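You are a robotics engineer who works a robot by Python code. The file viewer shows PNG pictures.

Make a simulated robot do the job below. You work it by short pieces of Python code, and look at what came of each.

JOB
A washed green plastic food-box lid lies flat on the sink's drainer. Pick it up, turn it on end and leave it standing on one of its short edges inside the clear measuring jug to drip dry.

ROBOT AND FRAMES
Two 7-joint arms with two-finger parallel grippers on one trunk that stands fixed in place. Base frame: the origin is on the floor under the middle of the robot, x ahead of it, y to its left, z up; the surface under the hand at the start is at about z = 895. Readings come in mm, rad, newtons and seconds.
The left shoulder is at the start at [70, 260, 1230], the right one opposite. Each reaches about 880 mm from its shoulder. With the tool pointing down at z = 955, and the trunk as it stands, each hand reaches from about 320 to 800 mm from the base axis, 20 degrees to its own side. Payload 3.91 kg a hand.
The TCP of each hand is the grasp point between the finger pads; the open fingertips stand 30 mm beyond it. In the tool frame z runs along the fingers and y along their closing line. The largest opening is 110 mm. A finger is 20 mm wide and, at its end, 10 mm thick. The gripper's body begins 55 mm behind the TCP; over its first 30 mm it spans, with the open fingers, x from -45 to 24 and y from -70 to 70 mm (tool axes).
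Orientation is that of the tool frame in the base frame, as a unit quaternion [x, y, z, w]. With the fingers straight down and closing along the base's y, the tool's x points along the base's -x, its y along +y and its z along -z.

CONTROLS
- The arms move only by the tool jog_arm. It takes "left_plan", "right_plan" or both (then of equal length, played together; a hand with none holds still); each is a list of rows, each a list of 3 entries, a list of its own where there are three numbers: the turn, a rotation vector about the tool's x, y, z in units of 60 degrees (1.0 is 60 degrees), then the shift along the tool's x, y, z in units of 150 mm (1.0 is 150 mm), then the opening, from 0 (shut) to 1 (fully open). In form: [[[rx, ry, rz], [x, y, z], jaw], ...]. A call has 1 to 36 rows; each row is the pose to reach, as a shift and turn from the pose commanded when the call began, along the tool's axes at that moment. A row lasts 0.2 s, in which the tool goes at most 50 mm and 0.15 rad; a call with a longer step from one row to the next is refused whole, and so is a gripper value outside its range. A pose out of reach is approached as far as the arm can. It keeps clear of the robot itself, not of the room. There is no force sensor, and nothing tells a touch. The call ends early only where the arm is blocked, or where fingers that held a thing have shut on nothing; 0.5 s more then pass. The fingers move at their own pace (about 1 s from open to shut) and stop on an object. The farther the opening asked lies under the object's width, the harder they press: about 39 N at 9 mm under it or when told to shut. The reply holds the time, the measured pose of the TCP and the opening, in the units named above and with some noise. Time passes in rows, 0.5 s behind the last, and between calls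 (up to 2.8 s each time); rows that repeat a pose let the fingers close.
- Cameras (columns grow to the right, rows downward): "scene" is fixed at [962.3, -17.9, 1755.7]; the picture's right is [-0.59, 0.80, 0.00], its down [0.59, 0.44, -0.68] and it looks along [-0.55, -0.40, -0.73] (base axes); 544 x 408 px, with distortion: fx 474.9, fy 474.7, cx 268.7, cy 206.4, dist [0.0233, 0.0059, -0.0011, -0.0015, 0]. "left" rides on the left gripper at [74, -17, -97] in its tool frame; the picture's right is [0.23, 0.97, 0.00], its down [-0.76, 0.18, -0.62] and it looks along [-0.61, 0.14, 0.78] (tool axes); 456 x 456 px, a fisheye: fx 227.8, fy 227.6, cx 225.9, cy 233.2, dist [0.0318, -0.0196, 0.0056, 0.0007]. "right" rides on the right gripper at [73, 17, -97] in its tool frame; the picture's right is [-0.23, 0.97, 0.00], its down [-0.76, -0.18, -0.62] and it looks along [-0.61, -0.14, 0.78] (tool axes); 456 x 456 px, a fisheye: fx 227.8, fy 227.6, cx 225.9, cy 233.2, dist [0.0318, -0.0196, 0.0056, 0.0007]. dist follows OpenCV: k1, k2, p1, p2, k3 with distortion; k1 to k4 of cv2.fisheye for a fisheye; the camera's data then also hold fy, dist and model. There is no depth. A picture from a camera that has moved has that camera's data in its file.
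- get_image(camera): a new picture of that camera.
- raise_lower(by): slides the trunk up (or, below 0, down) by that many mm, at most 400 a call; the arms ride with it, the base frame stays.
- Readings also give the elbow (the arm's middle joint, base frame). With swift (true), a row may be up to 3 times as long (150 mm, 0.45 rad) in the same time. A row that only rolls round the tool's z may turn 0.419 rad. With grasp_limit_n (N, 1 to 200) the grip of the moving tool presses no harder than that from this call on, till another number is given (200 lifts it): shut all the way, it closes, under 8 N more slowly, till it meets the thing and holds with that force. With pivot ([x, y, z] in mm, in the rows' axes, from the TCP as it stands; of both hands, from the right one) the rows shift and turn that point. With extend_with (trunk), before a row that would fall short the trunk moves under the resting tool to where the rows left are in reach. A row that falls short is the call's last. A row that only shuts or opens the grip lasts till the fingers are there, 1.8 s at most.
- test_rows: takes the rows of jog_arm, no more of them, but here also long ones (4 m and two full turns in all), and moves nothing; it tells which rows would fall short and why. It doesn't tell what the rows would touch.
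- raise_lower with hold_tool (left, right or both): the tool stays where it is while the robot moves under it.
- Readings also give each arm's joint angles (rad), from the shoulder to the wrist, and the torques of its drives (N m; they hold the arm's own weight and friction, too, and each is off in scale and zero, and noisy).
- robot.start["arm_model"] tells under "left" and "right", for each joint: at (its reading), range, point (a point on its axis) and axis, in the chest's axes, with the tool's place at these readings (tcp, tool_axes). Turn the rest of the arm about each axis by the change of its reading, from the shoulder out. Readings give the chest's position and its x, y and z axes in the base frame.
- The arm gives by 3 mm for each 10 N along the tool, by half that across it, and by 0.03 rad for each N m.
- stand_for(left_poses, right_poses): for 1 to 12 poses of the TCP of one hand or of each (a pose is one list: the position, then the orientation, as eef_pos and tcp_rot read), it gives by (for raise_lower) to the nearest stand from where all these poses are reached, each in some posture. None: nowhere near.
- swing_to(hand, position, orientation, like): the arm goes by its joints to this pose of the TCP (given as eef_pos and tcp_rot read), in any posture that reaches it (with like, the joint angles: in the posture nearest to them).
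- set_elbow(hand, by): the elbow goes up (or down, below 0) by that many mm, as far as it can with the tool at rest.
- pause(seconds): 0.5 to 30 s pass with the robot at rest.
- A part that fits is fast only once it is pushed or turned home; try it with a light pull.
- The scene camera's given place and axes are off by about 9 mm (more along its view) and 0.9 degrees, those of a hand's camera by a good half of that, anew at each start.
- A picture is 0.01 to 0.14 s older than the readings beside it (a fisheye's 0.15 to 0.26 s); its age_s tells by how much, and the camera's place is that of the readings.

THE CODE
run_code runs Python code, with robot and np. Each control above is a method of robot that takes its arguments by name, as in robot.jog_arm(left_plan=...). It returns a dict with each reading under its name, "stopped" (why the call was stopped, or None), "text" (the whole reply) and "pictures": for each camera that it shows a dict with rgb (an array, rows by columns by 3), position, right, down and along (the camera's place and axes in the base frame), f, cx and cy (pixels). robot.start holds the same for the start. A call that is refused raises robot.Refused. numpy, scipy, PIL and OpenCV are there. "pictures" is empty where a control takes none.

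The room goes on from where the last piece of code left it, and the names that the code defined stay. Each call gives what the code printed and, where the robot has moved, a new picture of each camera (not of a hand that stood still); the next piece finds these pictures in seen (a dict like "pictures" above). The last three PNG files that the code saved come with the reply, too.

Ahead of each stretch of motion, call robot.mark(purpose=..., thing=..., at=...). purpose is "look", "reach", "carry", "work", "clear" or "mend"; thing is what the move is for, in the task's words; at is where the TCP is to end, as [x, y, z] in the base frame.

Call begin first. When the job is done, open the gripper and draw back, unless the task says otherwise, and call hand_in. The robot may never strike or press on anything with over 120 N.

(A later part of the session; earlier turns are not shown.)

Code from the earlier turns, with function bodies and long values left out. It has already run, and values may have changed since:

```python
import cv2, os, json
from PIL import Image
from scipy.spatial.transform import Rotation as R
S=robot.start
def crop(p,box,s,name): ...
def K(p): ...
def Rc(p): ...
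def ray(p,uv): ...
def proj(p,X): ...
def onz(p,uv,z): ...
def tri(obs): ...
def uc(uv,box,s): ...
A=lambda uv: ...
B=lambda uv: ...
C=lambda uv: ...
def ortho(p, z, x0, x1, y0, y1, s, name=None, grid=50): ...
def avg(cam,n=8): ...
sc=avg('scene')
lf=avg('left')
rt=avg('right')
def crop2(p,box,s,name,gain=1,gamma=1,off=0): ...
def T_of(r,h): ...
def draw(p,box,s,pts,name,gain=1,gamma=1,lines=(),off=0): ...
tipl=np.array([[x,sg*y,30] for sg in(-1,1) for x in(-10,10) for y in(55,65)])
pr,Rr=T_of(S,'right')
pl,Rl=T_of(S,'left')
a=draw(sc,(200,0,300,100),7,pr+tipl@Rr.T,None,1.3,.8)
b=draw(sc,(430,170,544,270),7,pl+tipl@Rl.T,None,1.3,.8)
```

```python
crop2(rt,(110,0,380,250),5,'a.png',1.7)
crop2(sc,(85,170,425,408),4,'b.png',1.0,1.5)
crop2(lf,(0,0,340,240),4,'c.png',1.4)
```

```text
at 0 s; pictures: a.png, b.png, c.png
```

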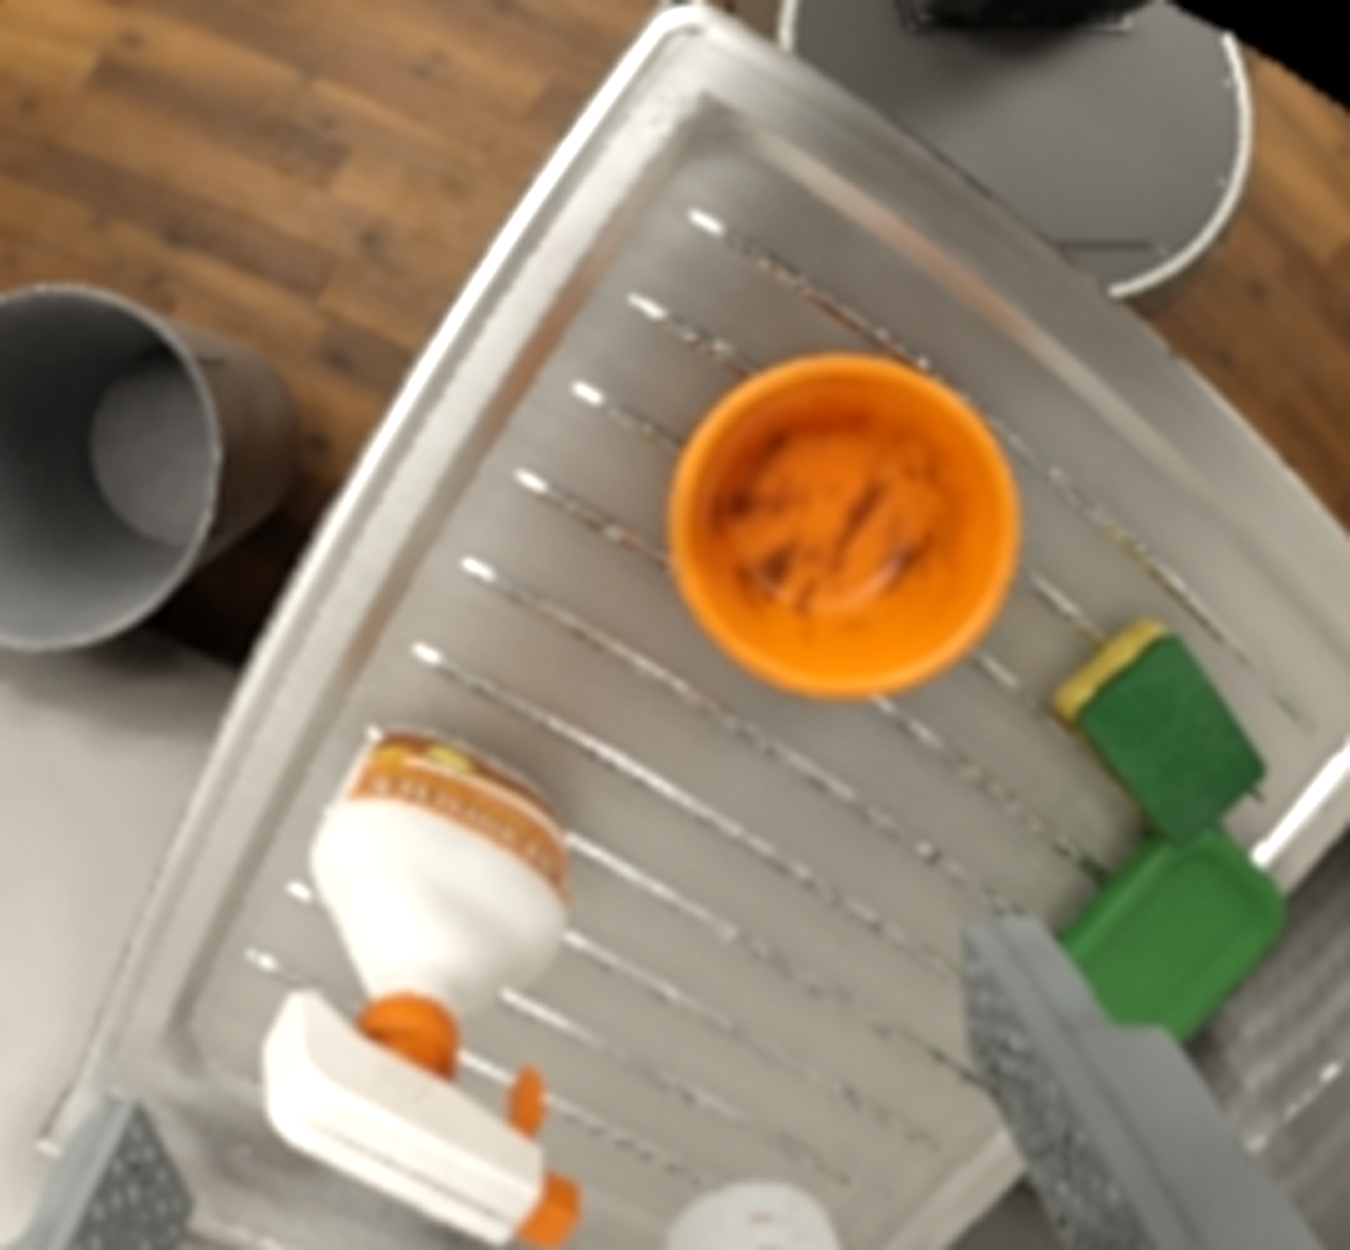

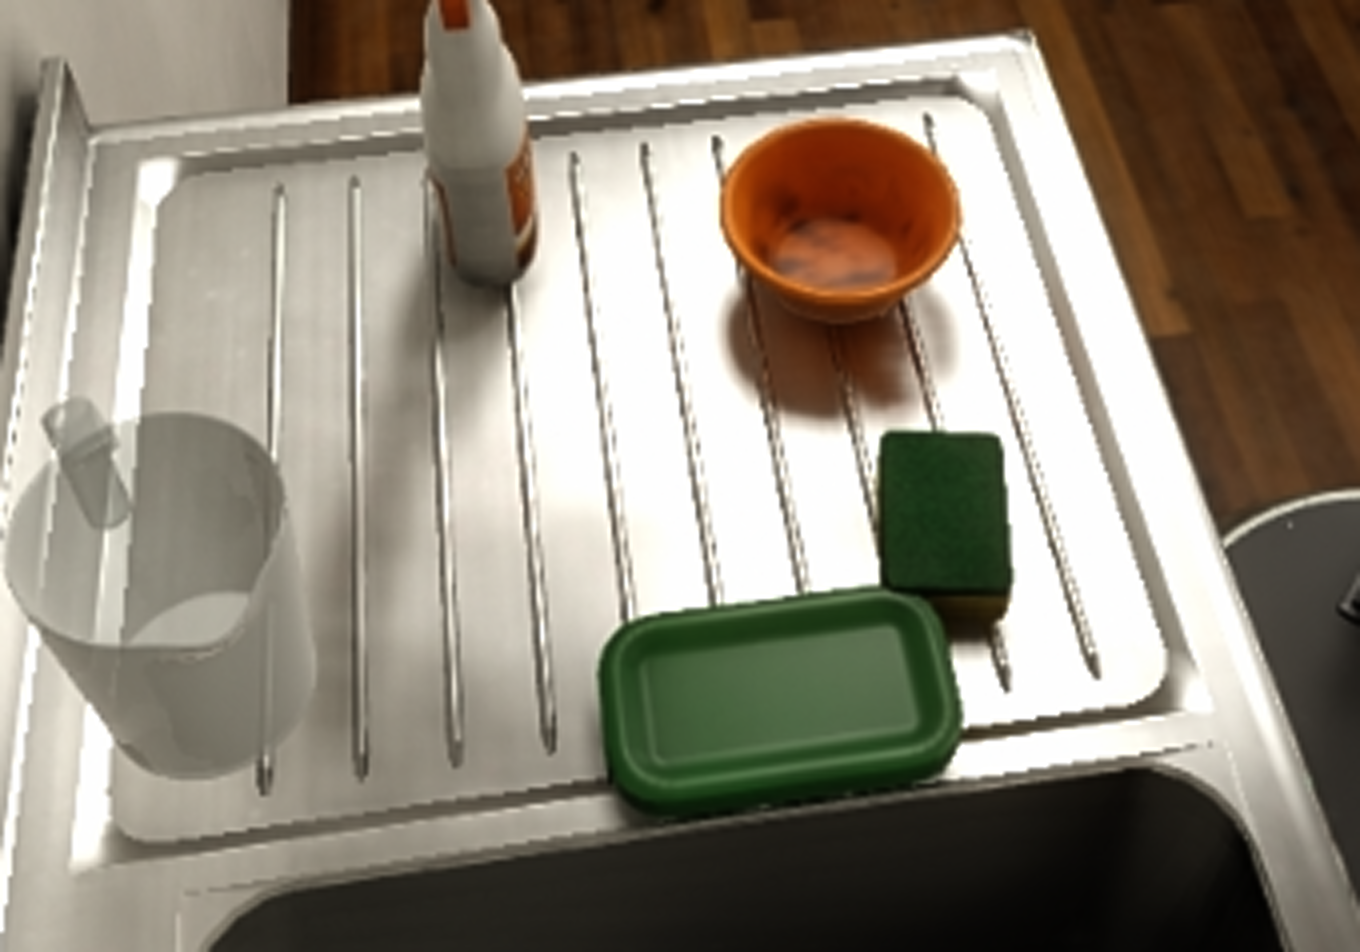

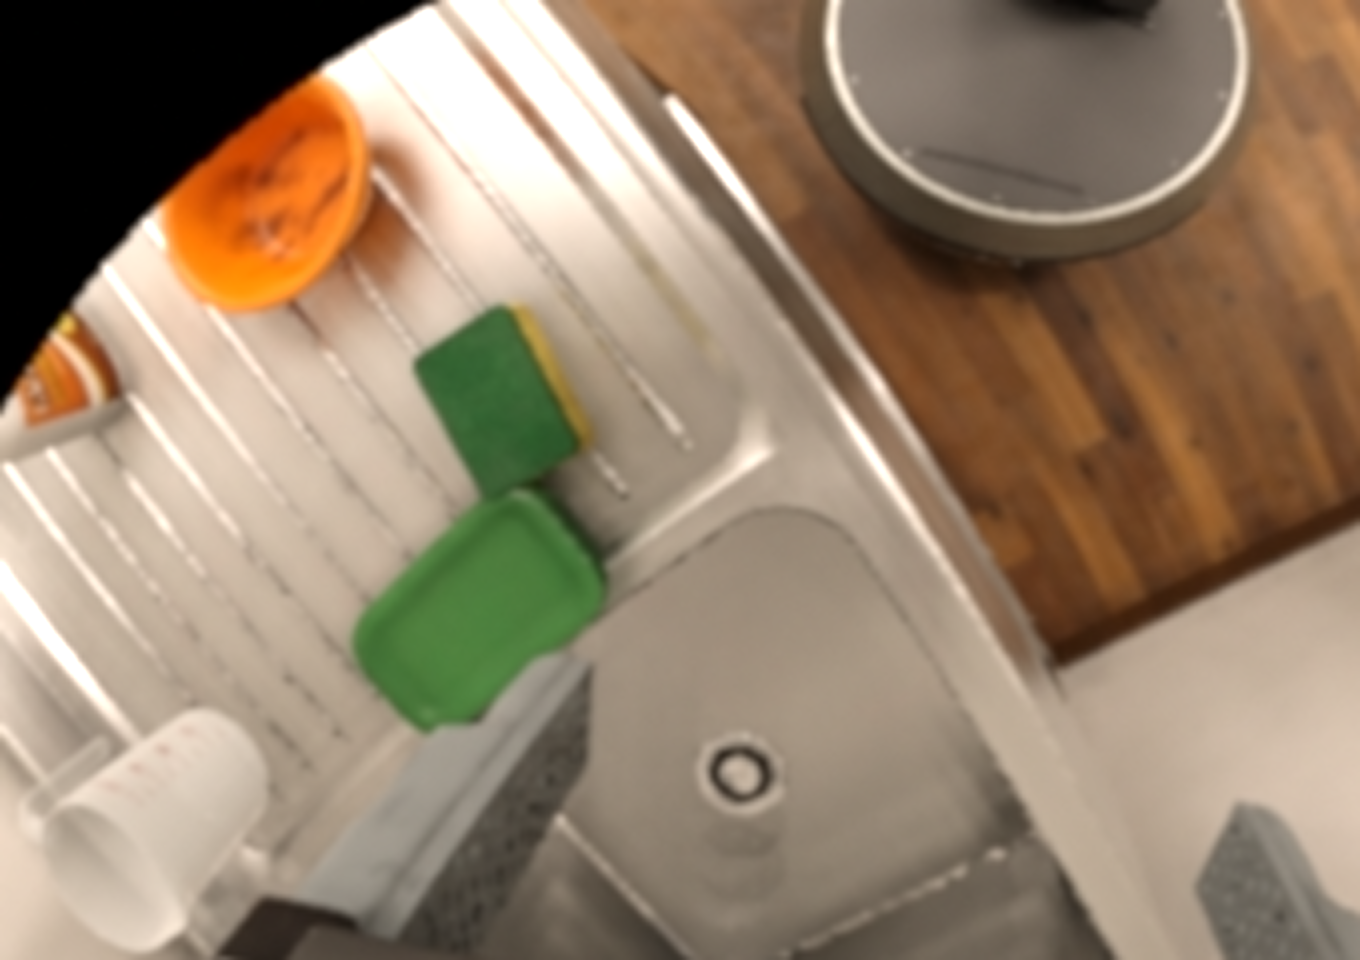

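```python
from scipy.optimize import least_squares
def adj(p,d):
    q=dict(p);M=Rc(p);U,_,Vt=np.linalg.svd(M);M=U@Vt
    q['position']=p['position']+M@d[:3];M2=M@R.from_rotvec(d[3:]).as_matrix()
    q['right'],q['down'],q['along']=M2.T;return q
a_=lambda *uv:uc(uv,(110,0),5); b_=lambda *uv:uc(uv,(85,170),4); c_=lambda *uv:uc(uv,(0,0),4)
fix=[]
for t,uv in [((-10,-55),(143,506)),((10,-55),(196,475)),((-10,-65),(117,493)),((-10,55),(477,645)),((-10,65),(508,658)),((10,65),(556,623))]:
    fix.append(('s',pr+Rr@[*t,30],uc(uv,(200,0),7),1.))
for t,uv in [((-10,-65),(44,372)),((-10,-55),(95,395)),((-10,55),(686,672)),((-10,65),(742,695))]:
    fix.append(('s',pl+Rl@[*t,30],uc(uv,(430,170),7),1.))
for t,uv in [((10,55),(972,140)),((10,65),(1030,132)),((-10,55),(975,240)),((10,-55),(315,281)),((-10,-55),(358,367))]:
    fix.append(('r',pr+Rr@[*t,30],uc(uv,(60,150),4),1.5))
for t,uv in [((10,-55),(354,141)),((-10,-55),(349,241)),((10,-65),(297,133)),((10,55),(998,281)),((-10,55),(954,370)),((10,65),(1043,292))]:
    fix.append(('l',pl+Rl@[*t,30],uc(uv,(60,130),4),1.5))
ribs=[('s',0,0,b_(927,114)),('s',3,0,b_(716,136)),('s',4,0,b_(645,144)),('s',5,0,b_(573,152)),('s',8,0,b_(356,176)),('s',9,0,b_(281,184)),
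('s',0,1,b_(1098,677)),('s',1,1,b_(1009,691)),('s',6,1,b_(551,754)),('s',7,1,b_(457,767)),('s',8,1,b_(362,780)),('s',9,1,b_(264,795)),
('r',0,0,a_(690,213)),('r',1,0,a_(628,298)),('r',2,0,a_(572,387)),('r',3,0,a_(514,475)),('r',4,0,a_(460,562)),('r',5,0,a_(411,648)),('r',8,0,a_(286,884)),('r',9,0,a_(246,955)),
('r',1,1,a_(1264,800)),('r',0,1,a_(1309,726)),
('l',0,1,c_(690,447)),('l',1,1,c_(628,497)),('l',6,1,c_(345,741)),('l',7,1,c_(311,770))]
free={'sp1':[('s',b_(880,431)),('r',a_(1075,717)),('l',c_(412,364))],'sp2':[('s',b_(1000,433)),('r',a_(1170,630)),('l',c_(507,300))],'sp3':[('s',b_(1012,588)),('r',a_(1269,772)),('l',c_(582,446))],
'corner':[('s',b_(1030,33)),('r',a_(686,4))],'splash':[('s',b_(55,60)),('r',a_(45,1143))],
'spout':[('s',uc((570,655),(75,260),9)),('r',uc((467,925),(200,100),5)),('l',uc((326,778),(0,120),7))],
'htip':[('s',uc((350,368),(75,260),9)),('r',uc((146,770),(200,100),5)),('l',uc((186,455),(0,120),7))]}
ring=[('l',c_(*q)) for q in[(832,40),(845,105),(900,172),(1000,212),(1100,216),(1180,183),(1230,115),(1243,50)]]+[('r',a_(*q)) for q in[(1120,287),(1180,261),(1225,203),(1244,130),(1232,50),(786,30)]]
# ring in scene: bright pixels
g=sc['rgbf'].mean(2)
for u,v0,v1 in[(395,296,308),(405,290,302),(420,287,298)]:
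    ring.append(('s',np.array([u,v0+np.argmax(g[v0:v1,u])])))
for v in(345,360,380,400):
    ring.append(('s',np.array([500+np.argmax(g[v,500:530]),v])))
print(ring[-7:])
fk=list(free)
def unpack(x):
    cams={'s':adj(sc,x[0:6]),'l':adj(lf,x[6:12]),'r':adj(rt,x[12:18])}
    return cams
def ribpt(m,i,e):
    ox,oy,z0,ang,sp,L,z1=m;u=np.array([np.cos(ang),np.sin(ang)]);v=np.array([-u[1],u[0]])
    return np.r_[np.array([ox,oy])+u*sp*i+v*L*e,z0+(z1-z0)*e]
def res(x):
    c=unpack(x);r=[]
    r+=list(x[0:3]/[6,6,9])+list(x[3:6]/0.012)+list(x[6:9]/4)+list(x[9:12]/.007)+list(x[12:15]/4)+list(x[15:18]/.007)
    for k,X,uv,s in fix: r+=list((proj(c[k],X)[0]-uv)/s)
    for k,i,e,uv in ribs: r+=list((proj(c[k],ribpt(x[18:25],i,e))[0]-uv)/.6)
    for k,uv in ring:
        X=onz(c[k],uv,x[26])[0]; r.append((np.hypot(X[0]-x[27],X[1])-x[25])/3)
    for j,n in enumerate(fk):
        for k,uv in free[n]: r+=list((proj(c[k],x[28+3*j:31+3*j])[0]-uv)/.8)
    return np.array(r)
cm={'s':sc,'l':lf,'r':rt}
x0=np.r_[np.zeros(18),200,-430,885,-0.78,46,390,885,250,250,0,np.concatenate([tri([(cm[k],uv) for k,uv in free[n]])[0] for n in fk])]
sol=least_squares(res,x0,x_scale='jac');x=sol.x
np.set_printoptions(precision=3,suppress=True,linewidth=160)
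sd=np.sqrt(np.diag(np.linalg.inv(sol.jac.T@sol.jac)))
print(x[:18].reshape(3,6));print(sd[:18].reshape(3,6));print(x[18:28],sd[18:28]);print({n:x[28+3*j:31+3*j].round(1) for j,n in enumerate(fk)});print(np.sqrt(np.mean(sol.fun**2)),sol.fun.round(1))
CAL={'scene':x[0:6],'left':x[6:12],'right':x[12:18]};c0=unpack(x);X1=x.copy()
```

```text
[('s', array([395, 302])), ('s', array([405, 297])), ('s', array([420, 293])), ('s', array([511, 345])), ('s', array([517, 360])), ('s', array([518, 380])), ('s', array([513, 400]))]
[[-7.314 -7.6   14.732  0.017  0.004 -0.009]
 [-5.484  8.062  0.736  0.02   0.011 -0.003]
 [ 0.416 -6.018 -4.838  0.012  0.02   0.016]]
[[1.579 2.399 1.537 0.003 0.002 0.002]
 [0.638 0.713 0.964 0.004 0.003 0.002]
 [0.792 0.73  1.006 0.003 0.003 0.003]]
[ 196.747 -435.638  895.358   -0.783   45.076  394.688  901.799  226.393  291.079   -0.946] [1.589 1.084 1.895 0.002 0.155 1.048 2.06  1.786 8.49  5.105]
{'sp1': array([ 437.6, -310.7,  927.4]), 'sp2': array([ 401.1, -260. ,  927.6]), 'sp3': array([ 475.3, -207.6,  928.8]), 'corner': array([ 106.8, -417.3,  911.4]), 'splash': array([ 527.7, -848. ,  956.2]), 'spout': array([ 761.7, -435.2, 1033. ]), 'htip': array([ 711.6, -593.6,  917.7])}
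1.8262134276297242 [-1.2 -1.3  1.6  1.4  0.4 -0.7 -1.4  2.   0.2  2.8  1.6 -0.5  0.1 -1.5 -1.2  1.8  2.8  2.2  0.8 -0.4  0.  -0.3  0.4 -0.3 -0.2 -0.5 -0.2 -0.5 -0.5 -0.4 -0.
  0.2 -0.3  0.2 -1.3  0.1 -1.1  0.7 -1.2 -0.4 -1.2 -0.8 -0.8  0.1  1.7 -0.6  2.1 -0.6 -0.4 -0.6 -0.9  1.4 -0.9 -0.9  1.6  0.5  1.3  1.1  2.1  0.9  0.2  1.4
  0.2  1.1 -0.1  0.8 -0.2  0.5 -1.7 -0.3 -1.7 -0.5  2.3 -0.6  2.  -1.4 -0.2 -1.4 -1.  -1.3 -2.  -1.1 -2.2 -1.6 -0.6 -0.2  0.2 -0.3 -0.6 -0.8 -0.1 -0.6  0.
 -0.1 -0.4  0.2 -1.3  1.5  0.4  1.5  1.7  0.7  4.1  4.4 -2.6  3.8 -3.9  2.8  9.2 -9.1  8.  -6.1 -1.3  0.1  0.4 -2.  -0.7  0.3 -0.1  1.8  0.7  1.3  0.  -0.1
  0.   0.9 -0.1 -0.5 -0.4 -0.7 -0.2 -0.6  1.   1.6  1.7 -0.3 -0.4 -2.4 -0.1  1.4  1.7  0.1 -0.8 -2.4 -0.   2.   0.8 -0.7 -1.2 -2.1  1.2 -0.6  0.2  0.3 -0.5
  0.9  0.9 -1.1  1.   1.6  1.6 -1.3 -1.1 -3.2  1.8  0.9  1.5 -0.5 -1.4 -3.   1.4]
at 0 s; pictures: none, as the robot has not moved
```

```python
def res(x):
    c=unpack(x);r=[]
    r+=list(x[0:3]/[6,6,9])+list(x[3:6]/0.012)+list(x[6:9]/4)+list(x[9:12]/.007)+list(x[12:15]/4)+list(x[15:18]/.007)
    for k,X,uv,s in fix: r+=list((proj(c[k],X)[0]-uv)/s)
    for k,i,e,uv in ribs: r+=list((proj(c[k],ribpt(x[18:25],i,e))[0]-uv)/.6)
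    for k,uv in ring:
        X=onz(c[k],uv,x[26])[0]; n=x[-1]; r.append(((abs((X[0]-x[27])/x[-2])**n+abs(X[1])**n)**(1/n)-x[25])/4)
    for j,n in enumerate(fk):
        for k,uv in free[n]: r+=list((proj(c[k],x[28+3*j:31+3*j])[0]-uv)/.8)
    return np.array(r)
sol=least_squares(res,np.r_[X1,1,2],x_scale='jac');x=sol.x
sd=np.sqrt(np.diag(np.linalg.inv(sol.jac.T@sol.jac)))
print(x[:18].reshape(3,6));print(sd[:18].reshape(3,6));print(x[18:28],sd[18:28],x[-2:]);print({n:x[28+3*j:31+3*j].round(1) for j,n in enumerate(fk)});print(np.sqrt(np.mean(sol.fun**2)),sol.fun.round(1))
CAL={'scene':x[0:6],'left':x[6:12],'right':x[12:18]};c0=unpack(x);X2=x.copy()
ortho(c0['s'],910,420,720,-400,-100,3.3,'a.png');ortho(c0['l'],910,420,720,-400,-100,3.3,'b.png');ortho(c0['r'],910,420,720,-400,-100,3.3,'c.png');
```

```text
[[-6.884 -9.044 14.441  0.015  0.004 -0.008]
 [-5.631  8.434  0.657  0.022  0.012 -0.003]
 [ 0.623 -5.941 -4.64   0.013  0.018  0.015]]
[[1.739 2.629 1.566 0.003 0.002 0.002]
 [0.645 0.739 0.971 0.004 0.003 0.002]
 [0.802 0.747 1.012 0.004 0.003 0.003]]
[ 196.209 -435.906  893.875   -0.783   45.176  394.959  900.276  226.933  288.769   -0.42 ] [1.64  1.127 2.114 0.002 0.167 1.077 2.223 2.488 9.179 5.694] [0.98  2.021]
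{'sp1': array([ 437.4, -311.1,  926.3]), 'sp2': array([ 400.8, -260.3,  926.4]), 'sp3': array([ 475.1, -207.8,  927.5]), 'corner': array([ 106. , -417.5,  909.6]), 'splash': array([ 527.6, -849.1,  955.3]), 'spout': array([ 761.7, -435.9, 1032.1]), 'htip': array([ 711.7, -594.5,  916.4])}
1.8120539048459152 [-1.1 -1.5  1.6  1.3  0.3 -0.6 -1.4  2.1  0.2  3.1  1.7 -0.4  0.2 -1.5 -1.2  1.9  2.6  2.2  0.7 -0.5 -0.  -0.4  0.4 -0.3 -0.3 -0.6 -0.2 -0.6 -0.5 -0.4 -0.1
  0.3 -0.4  0.3 -1.4  0.1 -1.2  0.7 -1.1 -0.4 -1.1 -0.8 -0.7  0.2  1.6 -0.5  2.1 -0.5 -0.3 -0.6 -0.9  1.3 -0.8 -0.9  1.6  0.4  1.3  1.1  2.   0.8  0.4  1.2
  0.2  1.  -0.   0.7 -0.1  0.5 -1.7 -0.2 -1.7 -0.4  2.4 -0.7  2.  -1.5 -0.2 -1.3 -1.  -1.2 -1.9 -1.  -2.1 -1.5 -0.6 -0.2  0.2 -0.2 -0.6 -0.8 -0.1 -0.6  0.
 -0.1 -0.4  0.2 -1.3  1.4  0.4  1.4  1.6  0.6  4.   4.2 -2.7  3.9 -4.   3.   9.  -9.   7.9 -6.  -1.3 -0.3  0.2 -1.3 -0.6 -0.   0.   1.8  1.1  1.2 -0.2 -0.3
  0.   0.8 -0.3 -0.6 -0.2 -0.4 -0.1 -0.4  0.8  1.6  1.6 -0.3 -0.5 -2.3  0.1  1.4  1.6  0.1 -0.9 -2.3  0.2  2.   0.7 -0.7 -1.3 -2.1  1.3 -0.5  0.2  0.2 -0.4
  0.9  0.9 -1.1  1.   1.7  1.7 -1.4 -1.1 -3.4  1.8  1.   1.5 -0.6 -1.4 -3.1  1.5]
at 0 s; pictures: a.png, b.png, c.png
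```

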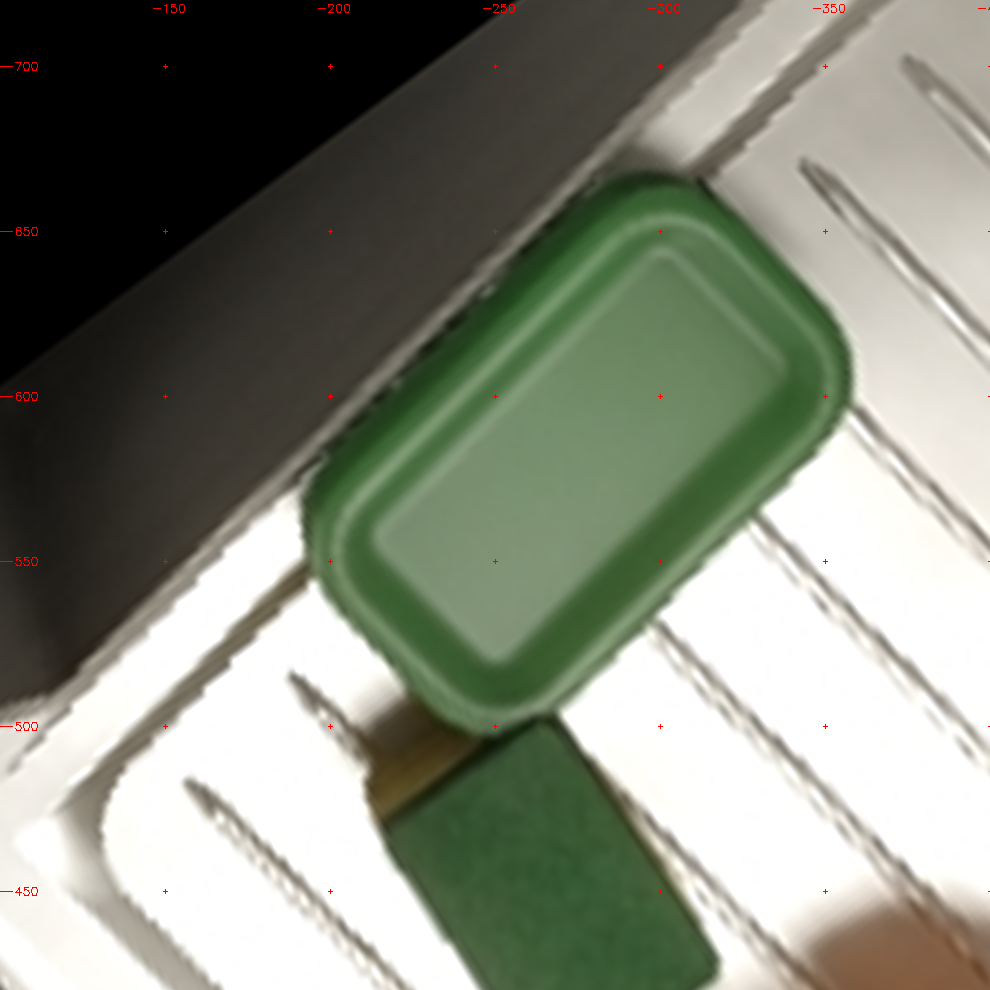

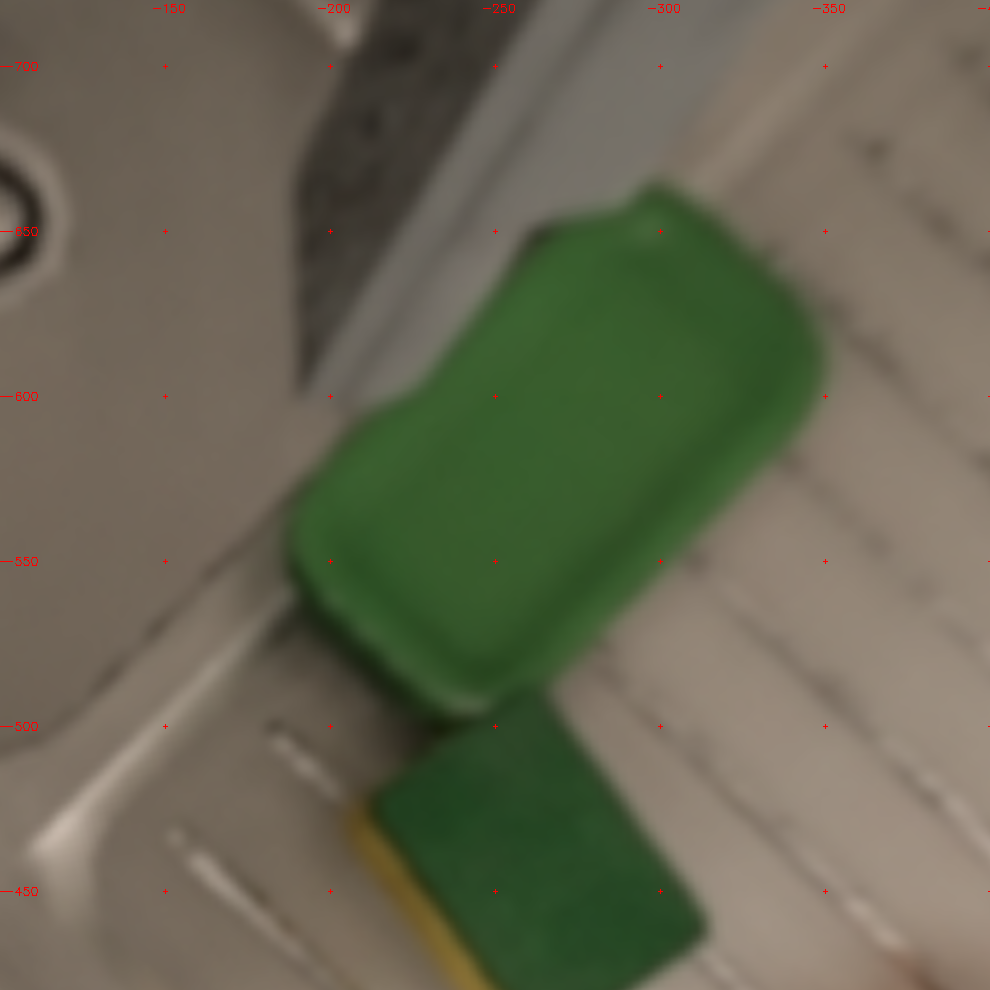

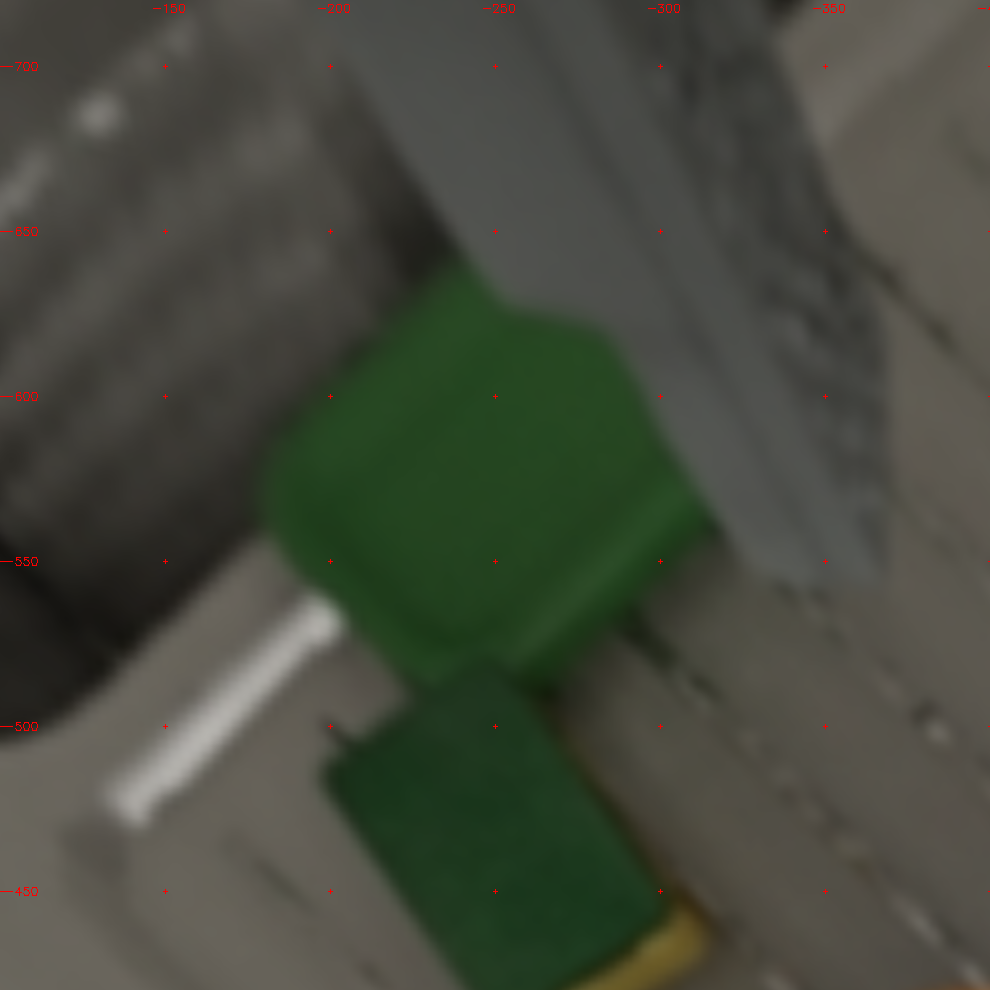

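```python
ribs[-2:]=[('l',7,1,c_(350,745)),('l',8,1,c_(315,776))]
sol=least_squares(res,X2,x_scale='jac');x=sol.x
sd=np.sqrt(np.diag(np.linalg.inv(sol.jac.T@sol.jac)))
print(x[:18].reshape(3,6));print(sd[:18].reshape(3,6));print(x[18:28],sd[18:28],x[-2:]);print({n:x[28+3*j:31+3*j].round(1) for j,n in enumerate(fk)});print(np.sqrt(np.mean(sol.fun**2)),sol.fun.round(1))
CAL={'scene':x[0:6],'left':x[6:12],'right':x[12:18]};c0=unpack(x);X2=x.copy()
ortho(c0['s'],910,420,720,-400,-100,3.3,'a.png');ortho(c0['l'],910,420,720,-400,-100,3.3,'b.png');ortho(c0['r'],910,420,720,-400,-100,3.3,'c.png');
```

```text
[[ -4.529 -13.952  12.98    0.009  -0.001  -0.002]
 [ -2.192   7.562  -3.491   0.008  -0.007  -0.002]
 [  2.726  -7.002  -2.75    0.01    0.008   0.011]]
[[1.741 2.67  1.567 0.003 0.002 0.002]
 [0.652 0.761 1.006 0.004 0.003 0.002]
 [0.799 0.736 1.004 0.004 0.004 0.003]]
[ 197.508 -439.099  890.665   -0.785   45.129  393.895  889.132  231.861  252.368   -1.981] [1.668 1.151 2.205 0.002 0.172 1.093 2.361 2.571 9.855 5.854] [0.993 2.099]
{'sp1': array([ 438.9, -315.4,  924.4]), 'sp2': array([ 402.4, -264.2,  923.4]), 'sp3': array([ 477.5, -211.7,  924.6]), 'corner': array([ 106.3, -419.7,  903.4]), 'splash': array([ 528.8, -854. ,  954.1]), 'spout': array([ 763.2, -440.2, 1034.3]), 'htip': array([ 713.5, -599.7,  918.5])}
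0.6785057743849207 [-0.8 -2.3  1.4  0.7 -0.1 -0.2 -0.5  1.9 -0.9  1.1 -1.  -0.3  0.7 -1.8 -0.7  1.5  1.2  1.6  0.9 -0.5  0.1 -0.6  0.5 -0.4 -0.1 -0.8 -0.  -0.7 -0.3 -0.7  0.3
  0.  -0.  -0.  -1.  -0.4 -0.7  0.2 -0.8 -0.1 -0.6 -0.5 -0.3  0.7  0.7 -0.2  1.3 -0.2  0.3 -0.1  0.1  1.2  0.1 -0.2  0.  -0.4  0.1 -0.1  0.5 -0.  -0.2  0.2
  0.1  0.4 -0.   0.2  0.   0.1 -1.  -0.3 -0.7 -0.3 -0.4  0.4 -0.3 -0.3  0.2  0.   0.   0.1 -0.2  0.4  0.4 -0.1 -0.6 -0.1  0.3 -0.2 -0.5 -0.8  0.2 -0.6  0.4
 -0.3  0.1 -0.2 -0.4  0.5  1.4  0.3 -0.3 -1.4  2.1  2.5 -0.1  0.7 -0.3 -0.7 -0.8 -1.6  0.4 -0.7 -0.   0.5  1.  -0.3 -0.5 -0.3 -0.4  0.3 -0.   0.1 -0.7  0.1
  0.7 -0.1  0.2 -0.1  0.3 -0.4 -0.1 -0.5  0.2  0.6  0.4 -0.2 -0.1 -0.7  0.1  0.3  0.7  0.3 -0.8 -1.1  0.3  0.6  0.1 -0.2 -0.7 -0.6  0.8 -0.5  0.2  0.2 -0.4
  0.7  0.7 -0.8  0.7  0.8  0.1 -1.3  0.8  0.5  0.3  0.4 -0.2 -0.7 -0.1  0.6  0.9]
at 0 s; pictures: a.png, b.png, c.png
```

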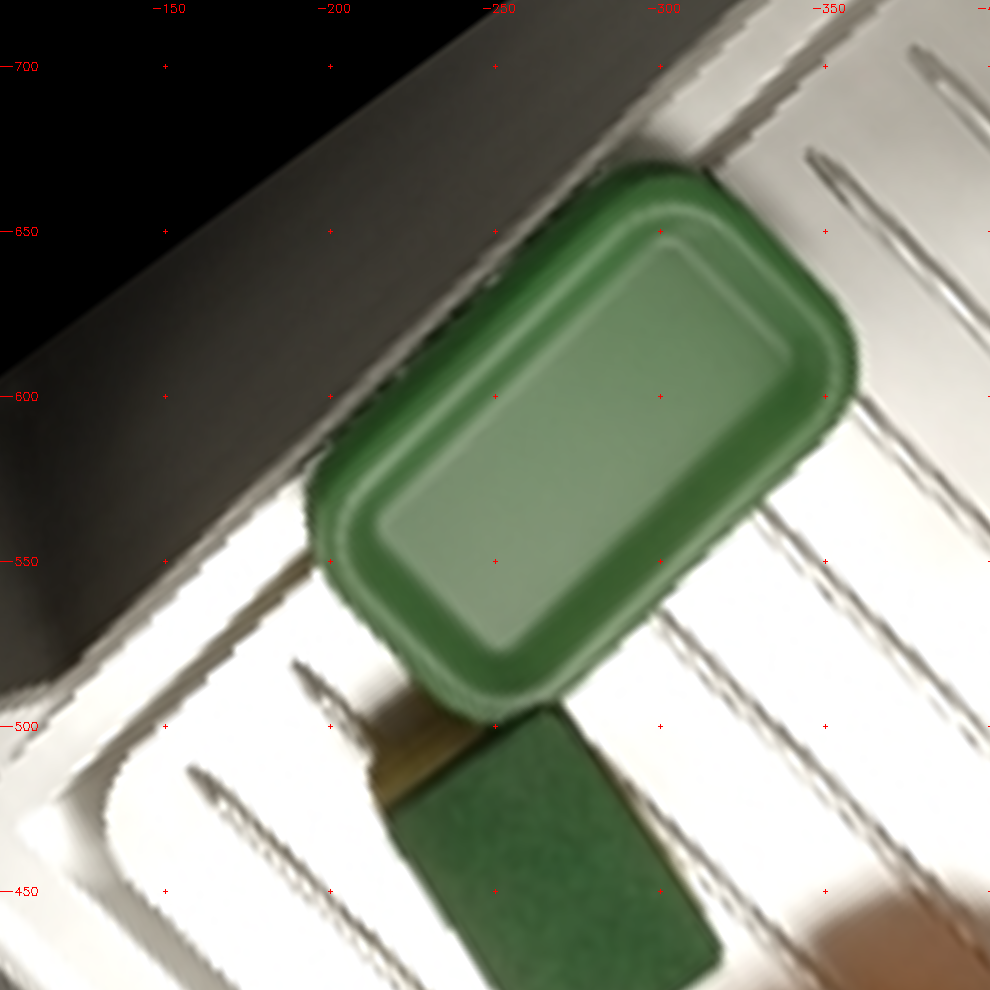

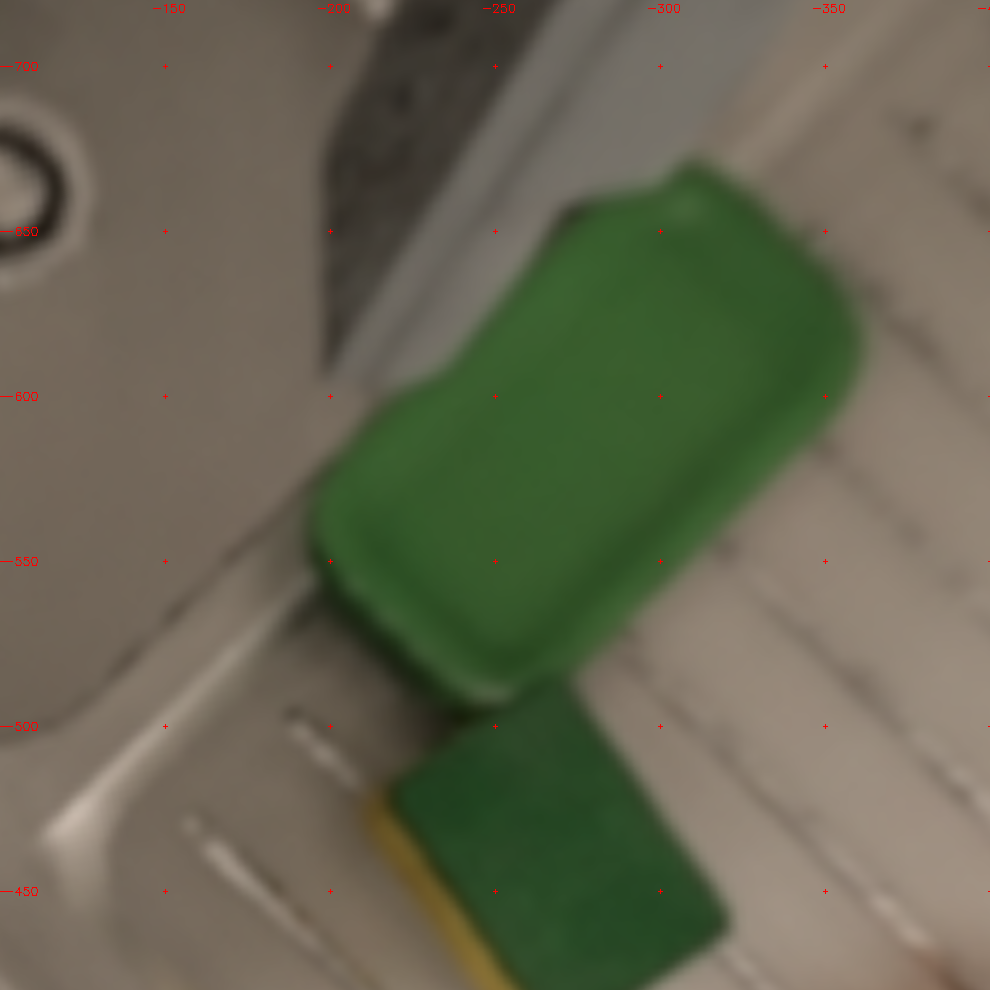

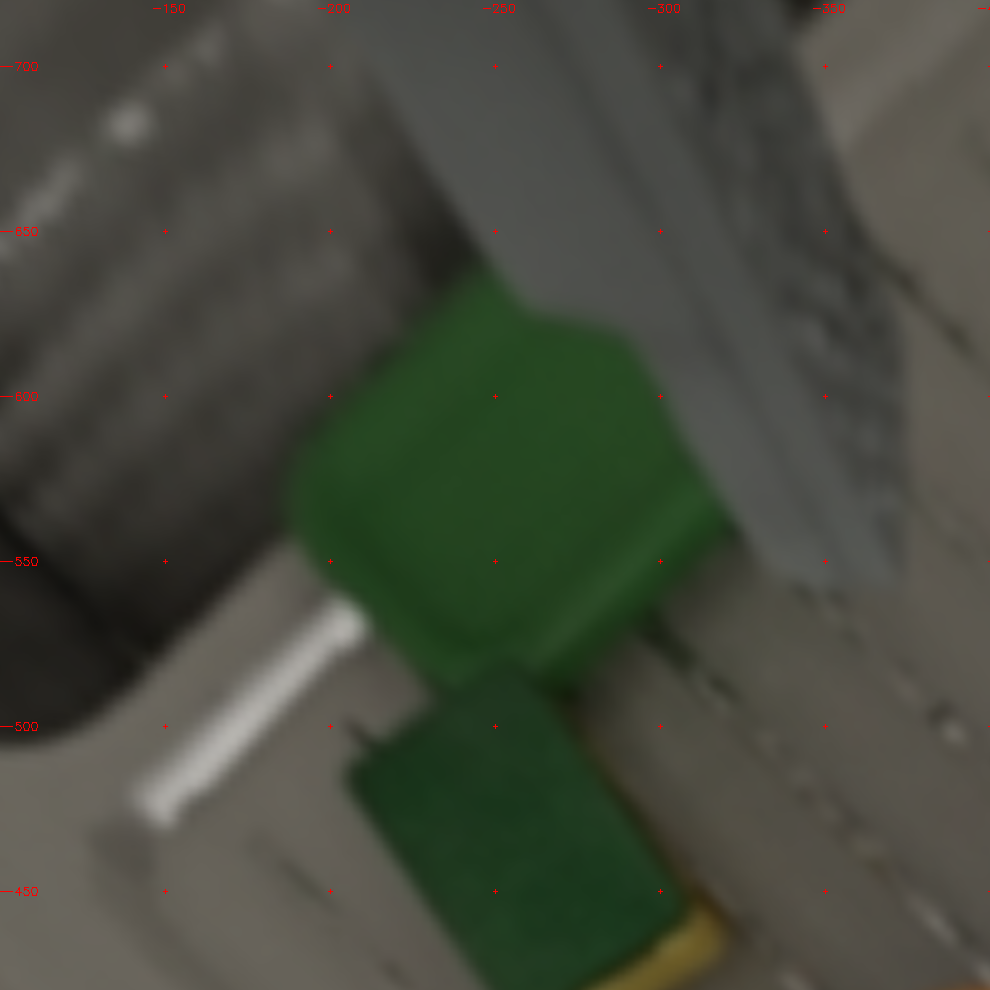

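```python
U=np.array([1,-1,0])/2**.5;V=np.array([1,1,0])/2**.5;Z=np.array([0,0,1.]);SK=np.stack([U,V,Z],1)
W=lambda *a:SK@np.array(a,float).ravel()
sk=lambda X:np.array(X)@SK
from scipy.spatial import ConvexHull
from scipy import ndimage as ndi
def rr(L,Wd,r,n=10):
    o=[]
    for k,(sx,sy) in enumerate([(1,1),(-1,1),(-1,-1),(1,-1)]):
        t=np.linspace(0,np.pi/2,n)+k*np.pi/2
        o.append(np.c_[sx*(L/2-r)+r*np.cos(t),sy*(Wd/2-r)+r*np.sin(t)])
    return np.vstack(o)
def lidloc(d):
    L,Wd,r,h=d;o=[]
    for ins,z in[(0,0),(0,h-3),(1,h-1),(3,h)]:
        q=rr(L-2*ins,Wd-2*ins,r-ins);o.append(np.c_[q,np.full(len(q),z)])
    return o
def lidpts(m):
    M=SK@R.from_rotvec(m[3:6]).as_matrix()
    return [W(*m[:3])+q@M.T for q in lidloc(m[6:10])]
def hull_d(P,Q):
    e=ConvexHull(P).equations
    return (Q@e[:,:2].T+e[:,2]).max(1)
lid_s=uc([(86,640),(95,590),(120,535),(170,497),(250,475),(430,453),(620,428),(700,421),(850,478),(872,540),(890,630),(905,720),(895,785),(850,842),(780,862),(600,888),(400,918),(260,938),(190,928),(125,875),(105,800),(95,720)],(225,270),9)
lid_l=uc([(143,735),(155,685),(215,615),(310,520),(385,455),(540,435),(600,505),(650,580),(655,620),(630,675),(590,712),(280,903),(230,858),(170,790)],(70,70),8)
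lid_r=uc([(625,420),(665,375),(690,348),(790,340),(825,382),(836,410),(820,452),(780,495),(745,533)],(200,100),5)
def rl(m):
    P=np.vstack(lidpts(m));r=[]
    for k,q in(('s',lid_s),('l',lid_l),('r',lid_r)): r+=list(hull_d(proj(c0[k],P),q)/.5)
    r+=[(m[9]-13)/5,m[4]/.02]
    return np.array(r)
s=least_squares(rl,[612,220,897,.08,0,0,160,95,25,13],x_scale='jac');print(s.x,np.sqrt(np.diag(np.linalg.inv(s.jac.T@s.jac))),s.fun.round(1));LID=s.x
def circ(c,r,n=60):
    t=np.linspace(0,2*np.pi,n);return np.array(c)+np.c_[r*np.cos(t),r*np.sin(t),0*t]
js=lambda q:uc(q,(75,260),9);jr=lambda q:uc(q,(200,100),5);jl=lambda q:uc(q,(0,120),7)
rim={'s':js([(420,123),(500,116),(600,138),(680,195),(725,280),(715,400),(160,575),(110,490),(103,400),(140,300),(190,238),(260,634)]),
'r':jr([(222,912),(270,868),(330,856),(390,865),(218,945),(240,985)]),'l':jl([(78,620),(95,582),(140,568),(190,598),(85,690),(130,765),(190,815),(245,828)])}
sil={'s':js([(230,690),(300,790),(380,895),(450,935),(540,945),(640,918),(740,830),(790,750),(803,680),(785,560),(760,440)]),
'r':jr([(215,860),(215,760),(230,715),(275,688),(320,682),(360,697),(390,745),(412,810)]),'l':jl([(170,515),(250,458),(320,408),(360,399),(420,425),(460,480),(470,540),(440,600),(385,680)])}
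def rj(m):
    top=circ(W(m[0],m[1],m[2]),m[3]);bot=circ(W(m[4],m[5],891),m[6]);r=[]
    for k in 'srl':
        r+=list(hull_d(proj(c0[k],top),rim[k])/.5)+list(hull_d(proj(c0[k],np.vstack([top,bot])),sil[k])/.5)
    return np.array(r)
s=least_squares(rj,[885,170,1035,60,885,170,50]);print(s.x,np.sqrt(np.diag(np.linalg.inv(s.jac.T@s.jac))),s.fun.round(1));JUG=s.x
for j,n in enumerate(fk): print(n,sk(X2[28+3*j:31+3*j]).round(1))
print('rib0',sk(ribpt(X2[18:25],0,1)),'rib9',sk(ribpt(X2[18:25],9,0)))
print('nozzle',sk(tri([(c0['s'],uc((440,120),(50,120),3)),(c0['r'],a_(572,1215))])[0]),'head back',sk(tri([(c0['s'],uc((434,35),(50,120),3)),(c0['r'],a_(272,1100))])[0]))
m=JUG;Ls=[circ(W(*m[:3]),m[3]),circ(W(m[4],m[5],891),m[6])]+lidpts(LID)[::3]
draw(c0['s'],(75,255,345,390),5,[],'a.png',lines=Ls);
```

```text
[609.547 221.13  904.945   0.017   0.022  -0.009 169.689  97.758  30.679  16.371] [0.254 0.304 1.282 0.015 0.01  0.008 0.732 1.064 1.286 1.885] [ 0.7 -0.8 -0.1 -0.2  0.6  0.  -0.2 -1.   0.3 -0.2 -1.  -0.6  0.3  1.  -0.1 -0.1  0.1  0.2  0.4  0.6 -0.   0.4  0.8 -0.2  0.8  1.4  0.  -0.   0.5  0.2 -0.4
 -1.7 -1.9 -0.9 -0.8 -0.3 -0.6 -0.4 -0.6  1.4 -0.3  0.3  0.4  0.9  1.5  0.7  1.1]
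[ 882.78   163.455 1038.197   59.262  882.896  162.191   50.092] [0.35  0.407 0.49  0.233 0.431 0.453 0.338] [-0.5 -0.   0.1 -0.1  0.2 -0.  -0.5 -0.9 -0.3  0.1  0.   0.3  0.5  0.6  0.2 -0.1 -0.1 -0.1 -1.9 -0.3  0.8  1.6  1.2  1.2  1.9 -0.2 -2.5 -0.   2.1  0.5 -0.2
 -1.8 -2.7 -1.7 -0.7  1.6  0.8 -2.1 -1.8  0.3 -1.1 -0.4  0.2  0.5 -0.3  1.1  0.9  0.7  0.4  1.   0.7 -0.4 -1.   0.2]
sp1 [533.3  87.3 924.4]
sp2 [471.3  97.7 923.4]
sp3 [487.3 187.9 924.6]
corner [ 372.  -221.6  903.4]
splash [ 977.8 -230.   954.1]
spout [ 850.9  228.4 1034.3]
htip [928.6  80.4 918.5]
rib0 [449.998 223.064 889.132] rib9 [ 856.313 -170.674  890.665]
nozzle [ 729.805  -56.781 1153.2  ] head back [ 732.28  -146.654 1154.8  ]
at 0 s; pictures: a.png
```

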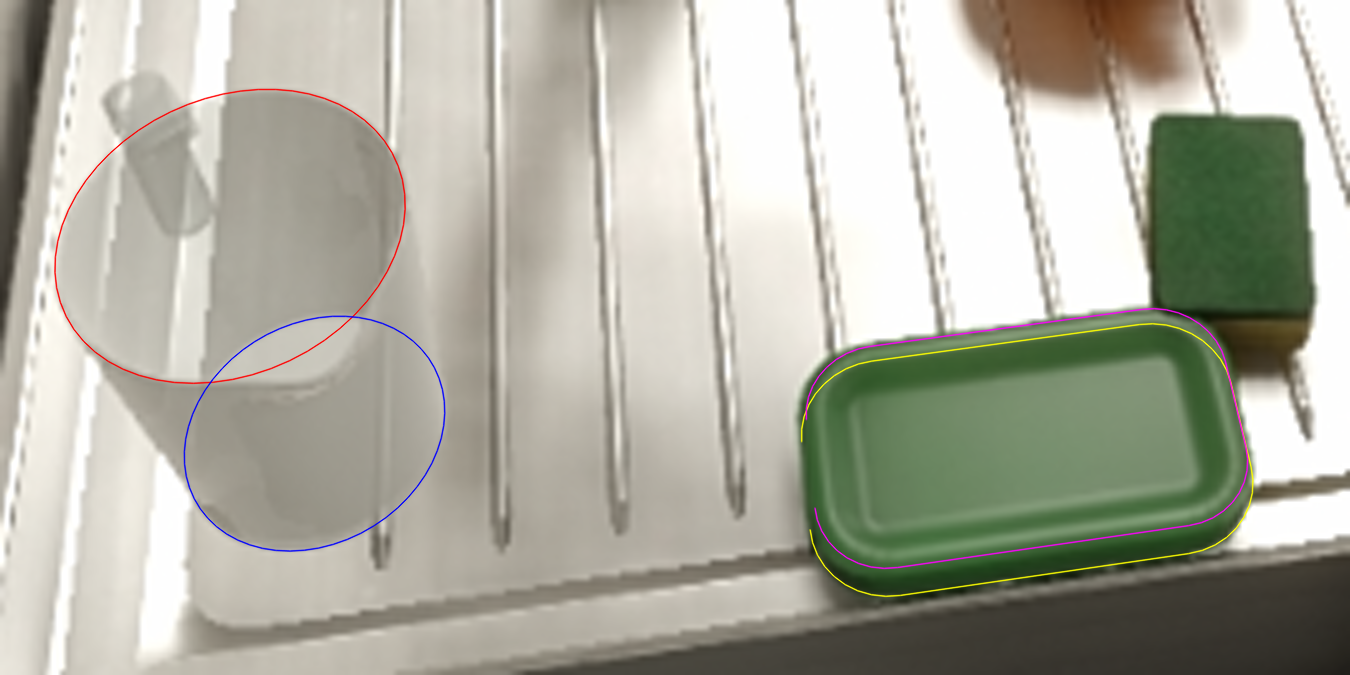

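```python
from scipy.spatial.transform import Slerp
def ori(pitch,yaw=0,roll=0):
    # pitch 0: down, +90: pointing along +u ; tool y along +v ; degrees
    M0=np.array([[-1,0,0],[0,1,0],[0,0,-1.]]).T
    return SK@R.from_euler('z',yaw,degrees=True).as_matrix()@R.from_euler('x',roll,degrees=True).as_matrix()@R.from_euler('y',-pitch,degrees=True).as_matrix()@M0
CMD=[pr.copy(),Rr.copy()]
def rows(poses,frm=None):
    p0,R0=frm or CMD
    return [[list(R.from_matrix(R0.T@M).as_rotvec()/(np.pi/3)),list(R0.T@(p-p0)/150),float(j)] for p,M,j in poses]
print(ori(90))
for al in(0,15,30):
  for yaw in(0,20):
    Mg=ori(-al);Mp=ori(90-al,yaw)
    g=W(668,221,908)-Mg[:,2]*22;pp=W(883,163,1050)-Mp[:,2]*22
    ps=[(g+Z*110,Mg,1),(g,Mg,1),(g+Z*80,Mg,1),(W(760,195,1210),ori(70-al,yaw),1),(pp+Z*170,Mp,1),(pp,Mp,1),(pp-Mp[:,2]*100+Z*50,Mp,1)]
    t=robot.test_rows(right_plan=rows(ps));print(al,yaw,t['text'])
print(t.keys())
```

```text
[[-0.     0.707  0.707]
 [ 0.     0.707 -0.707]
 [-1.     0.    -0.   ]]
0 0 right hand would fall short: row 1, 2, 3, 4, 5, 6, 7 (row 1: joint 1, 2, 5, 7 at its end (1 is at the shoulder); short by 51.0 mm and 0.087 rad; another posture of the arm reaches the last pose; with extend_with the robot looks for a place from which the rows are in reach)
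0 20 right hand would fall short: row 1, 2, 3, 4, 6 (row 1: joint 1, 2, 5, 7 at its end (1 is at the shoulder); short by 51.0 mm and 0.087 rad; another posture of the arm reaches the last pose; with extend_with the robot looks for a place from which the rows are in reach)
15 0 right hand would fall short: row 1, 2, 3, 4, 5, 6, 7 (row 1: joint 2, 5 at its end (1 is at the shoulder); short by 96.0 mm and 0.175 rad; another posture of the arm reaches the last pose; with extend_with the robot looks for a place from which the rows are in reach)
15 20 right hand would fall short: row 1, 2, 3, 4 (row 1: joint 2, 5 at its end (1 is at the shoulder); short by 96.0 mm and 0.175 rad; another posture of the arm reaches the last pose; with extend_with the robot looks for a place from which the rows are in reach)
30 0 right hand would fall short: row 1, 2, 3, 4, 5, 6, 7 (row 1: joint 2, 5 at its end (1 is at the shoulder); short by 174.0 mm and 0.367 rad; another posture of the arm reaches the last pose; with extend_with the robot looks for a place from which the rows are in reach)
30 20 right hand would fall short: row 1, 2, 3, 4 (row 1: joint 2, 5 at its end (1 is at the shoulder); short by 174.0 mm and 0.367 rad; another posture of the arm reaches the last pose; with extend_with the robot looks for a place from which the rows are in reach)
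dict_keys(['stopped', 'text', 'right hand would fall short', 'pictures'])
at 0 s; pictures: scene
```

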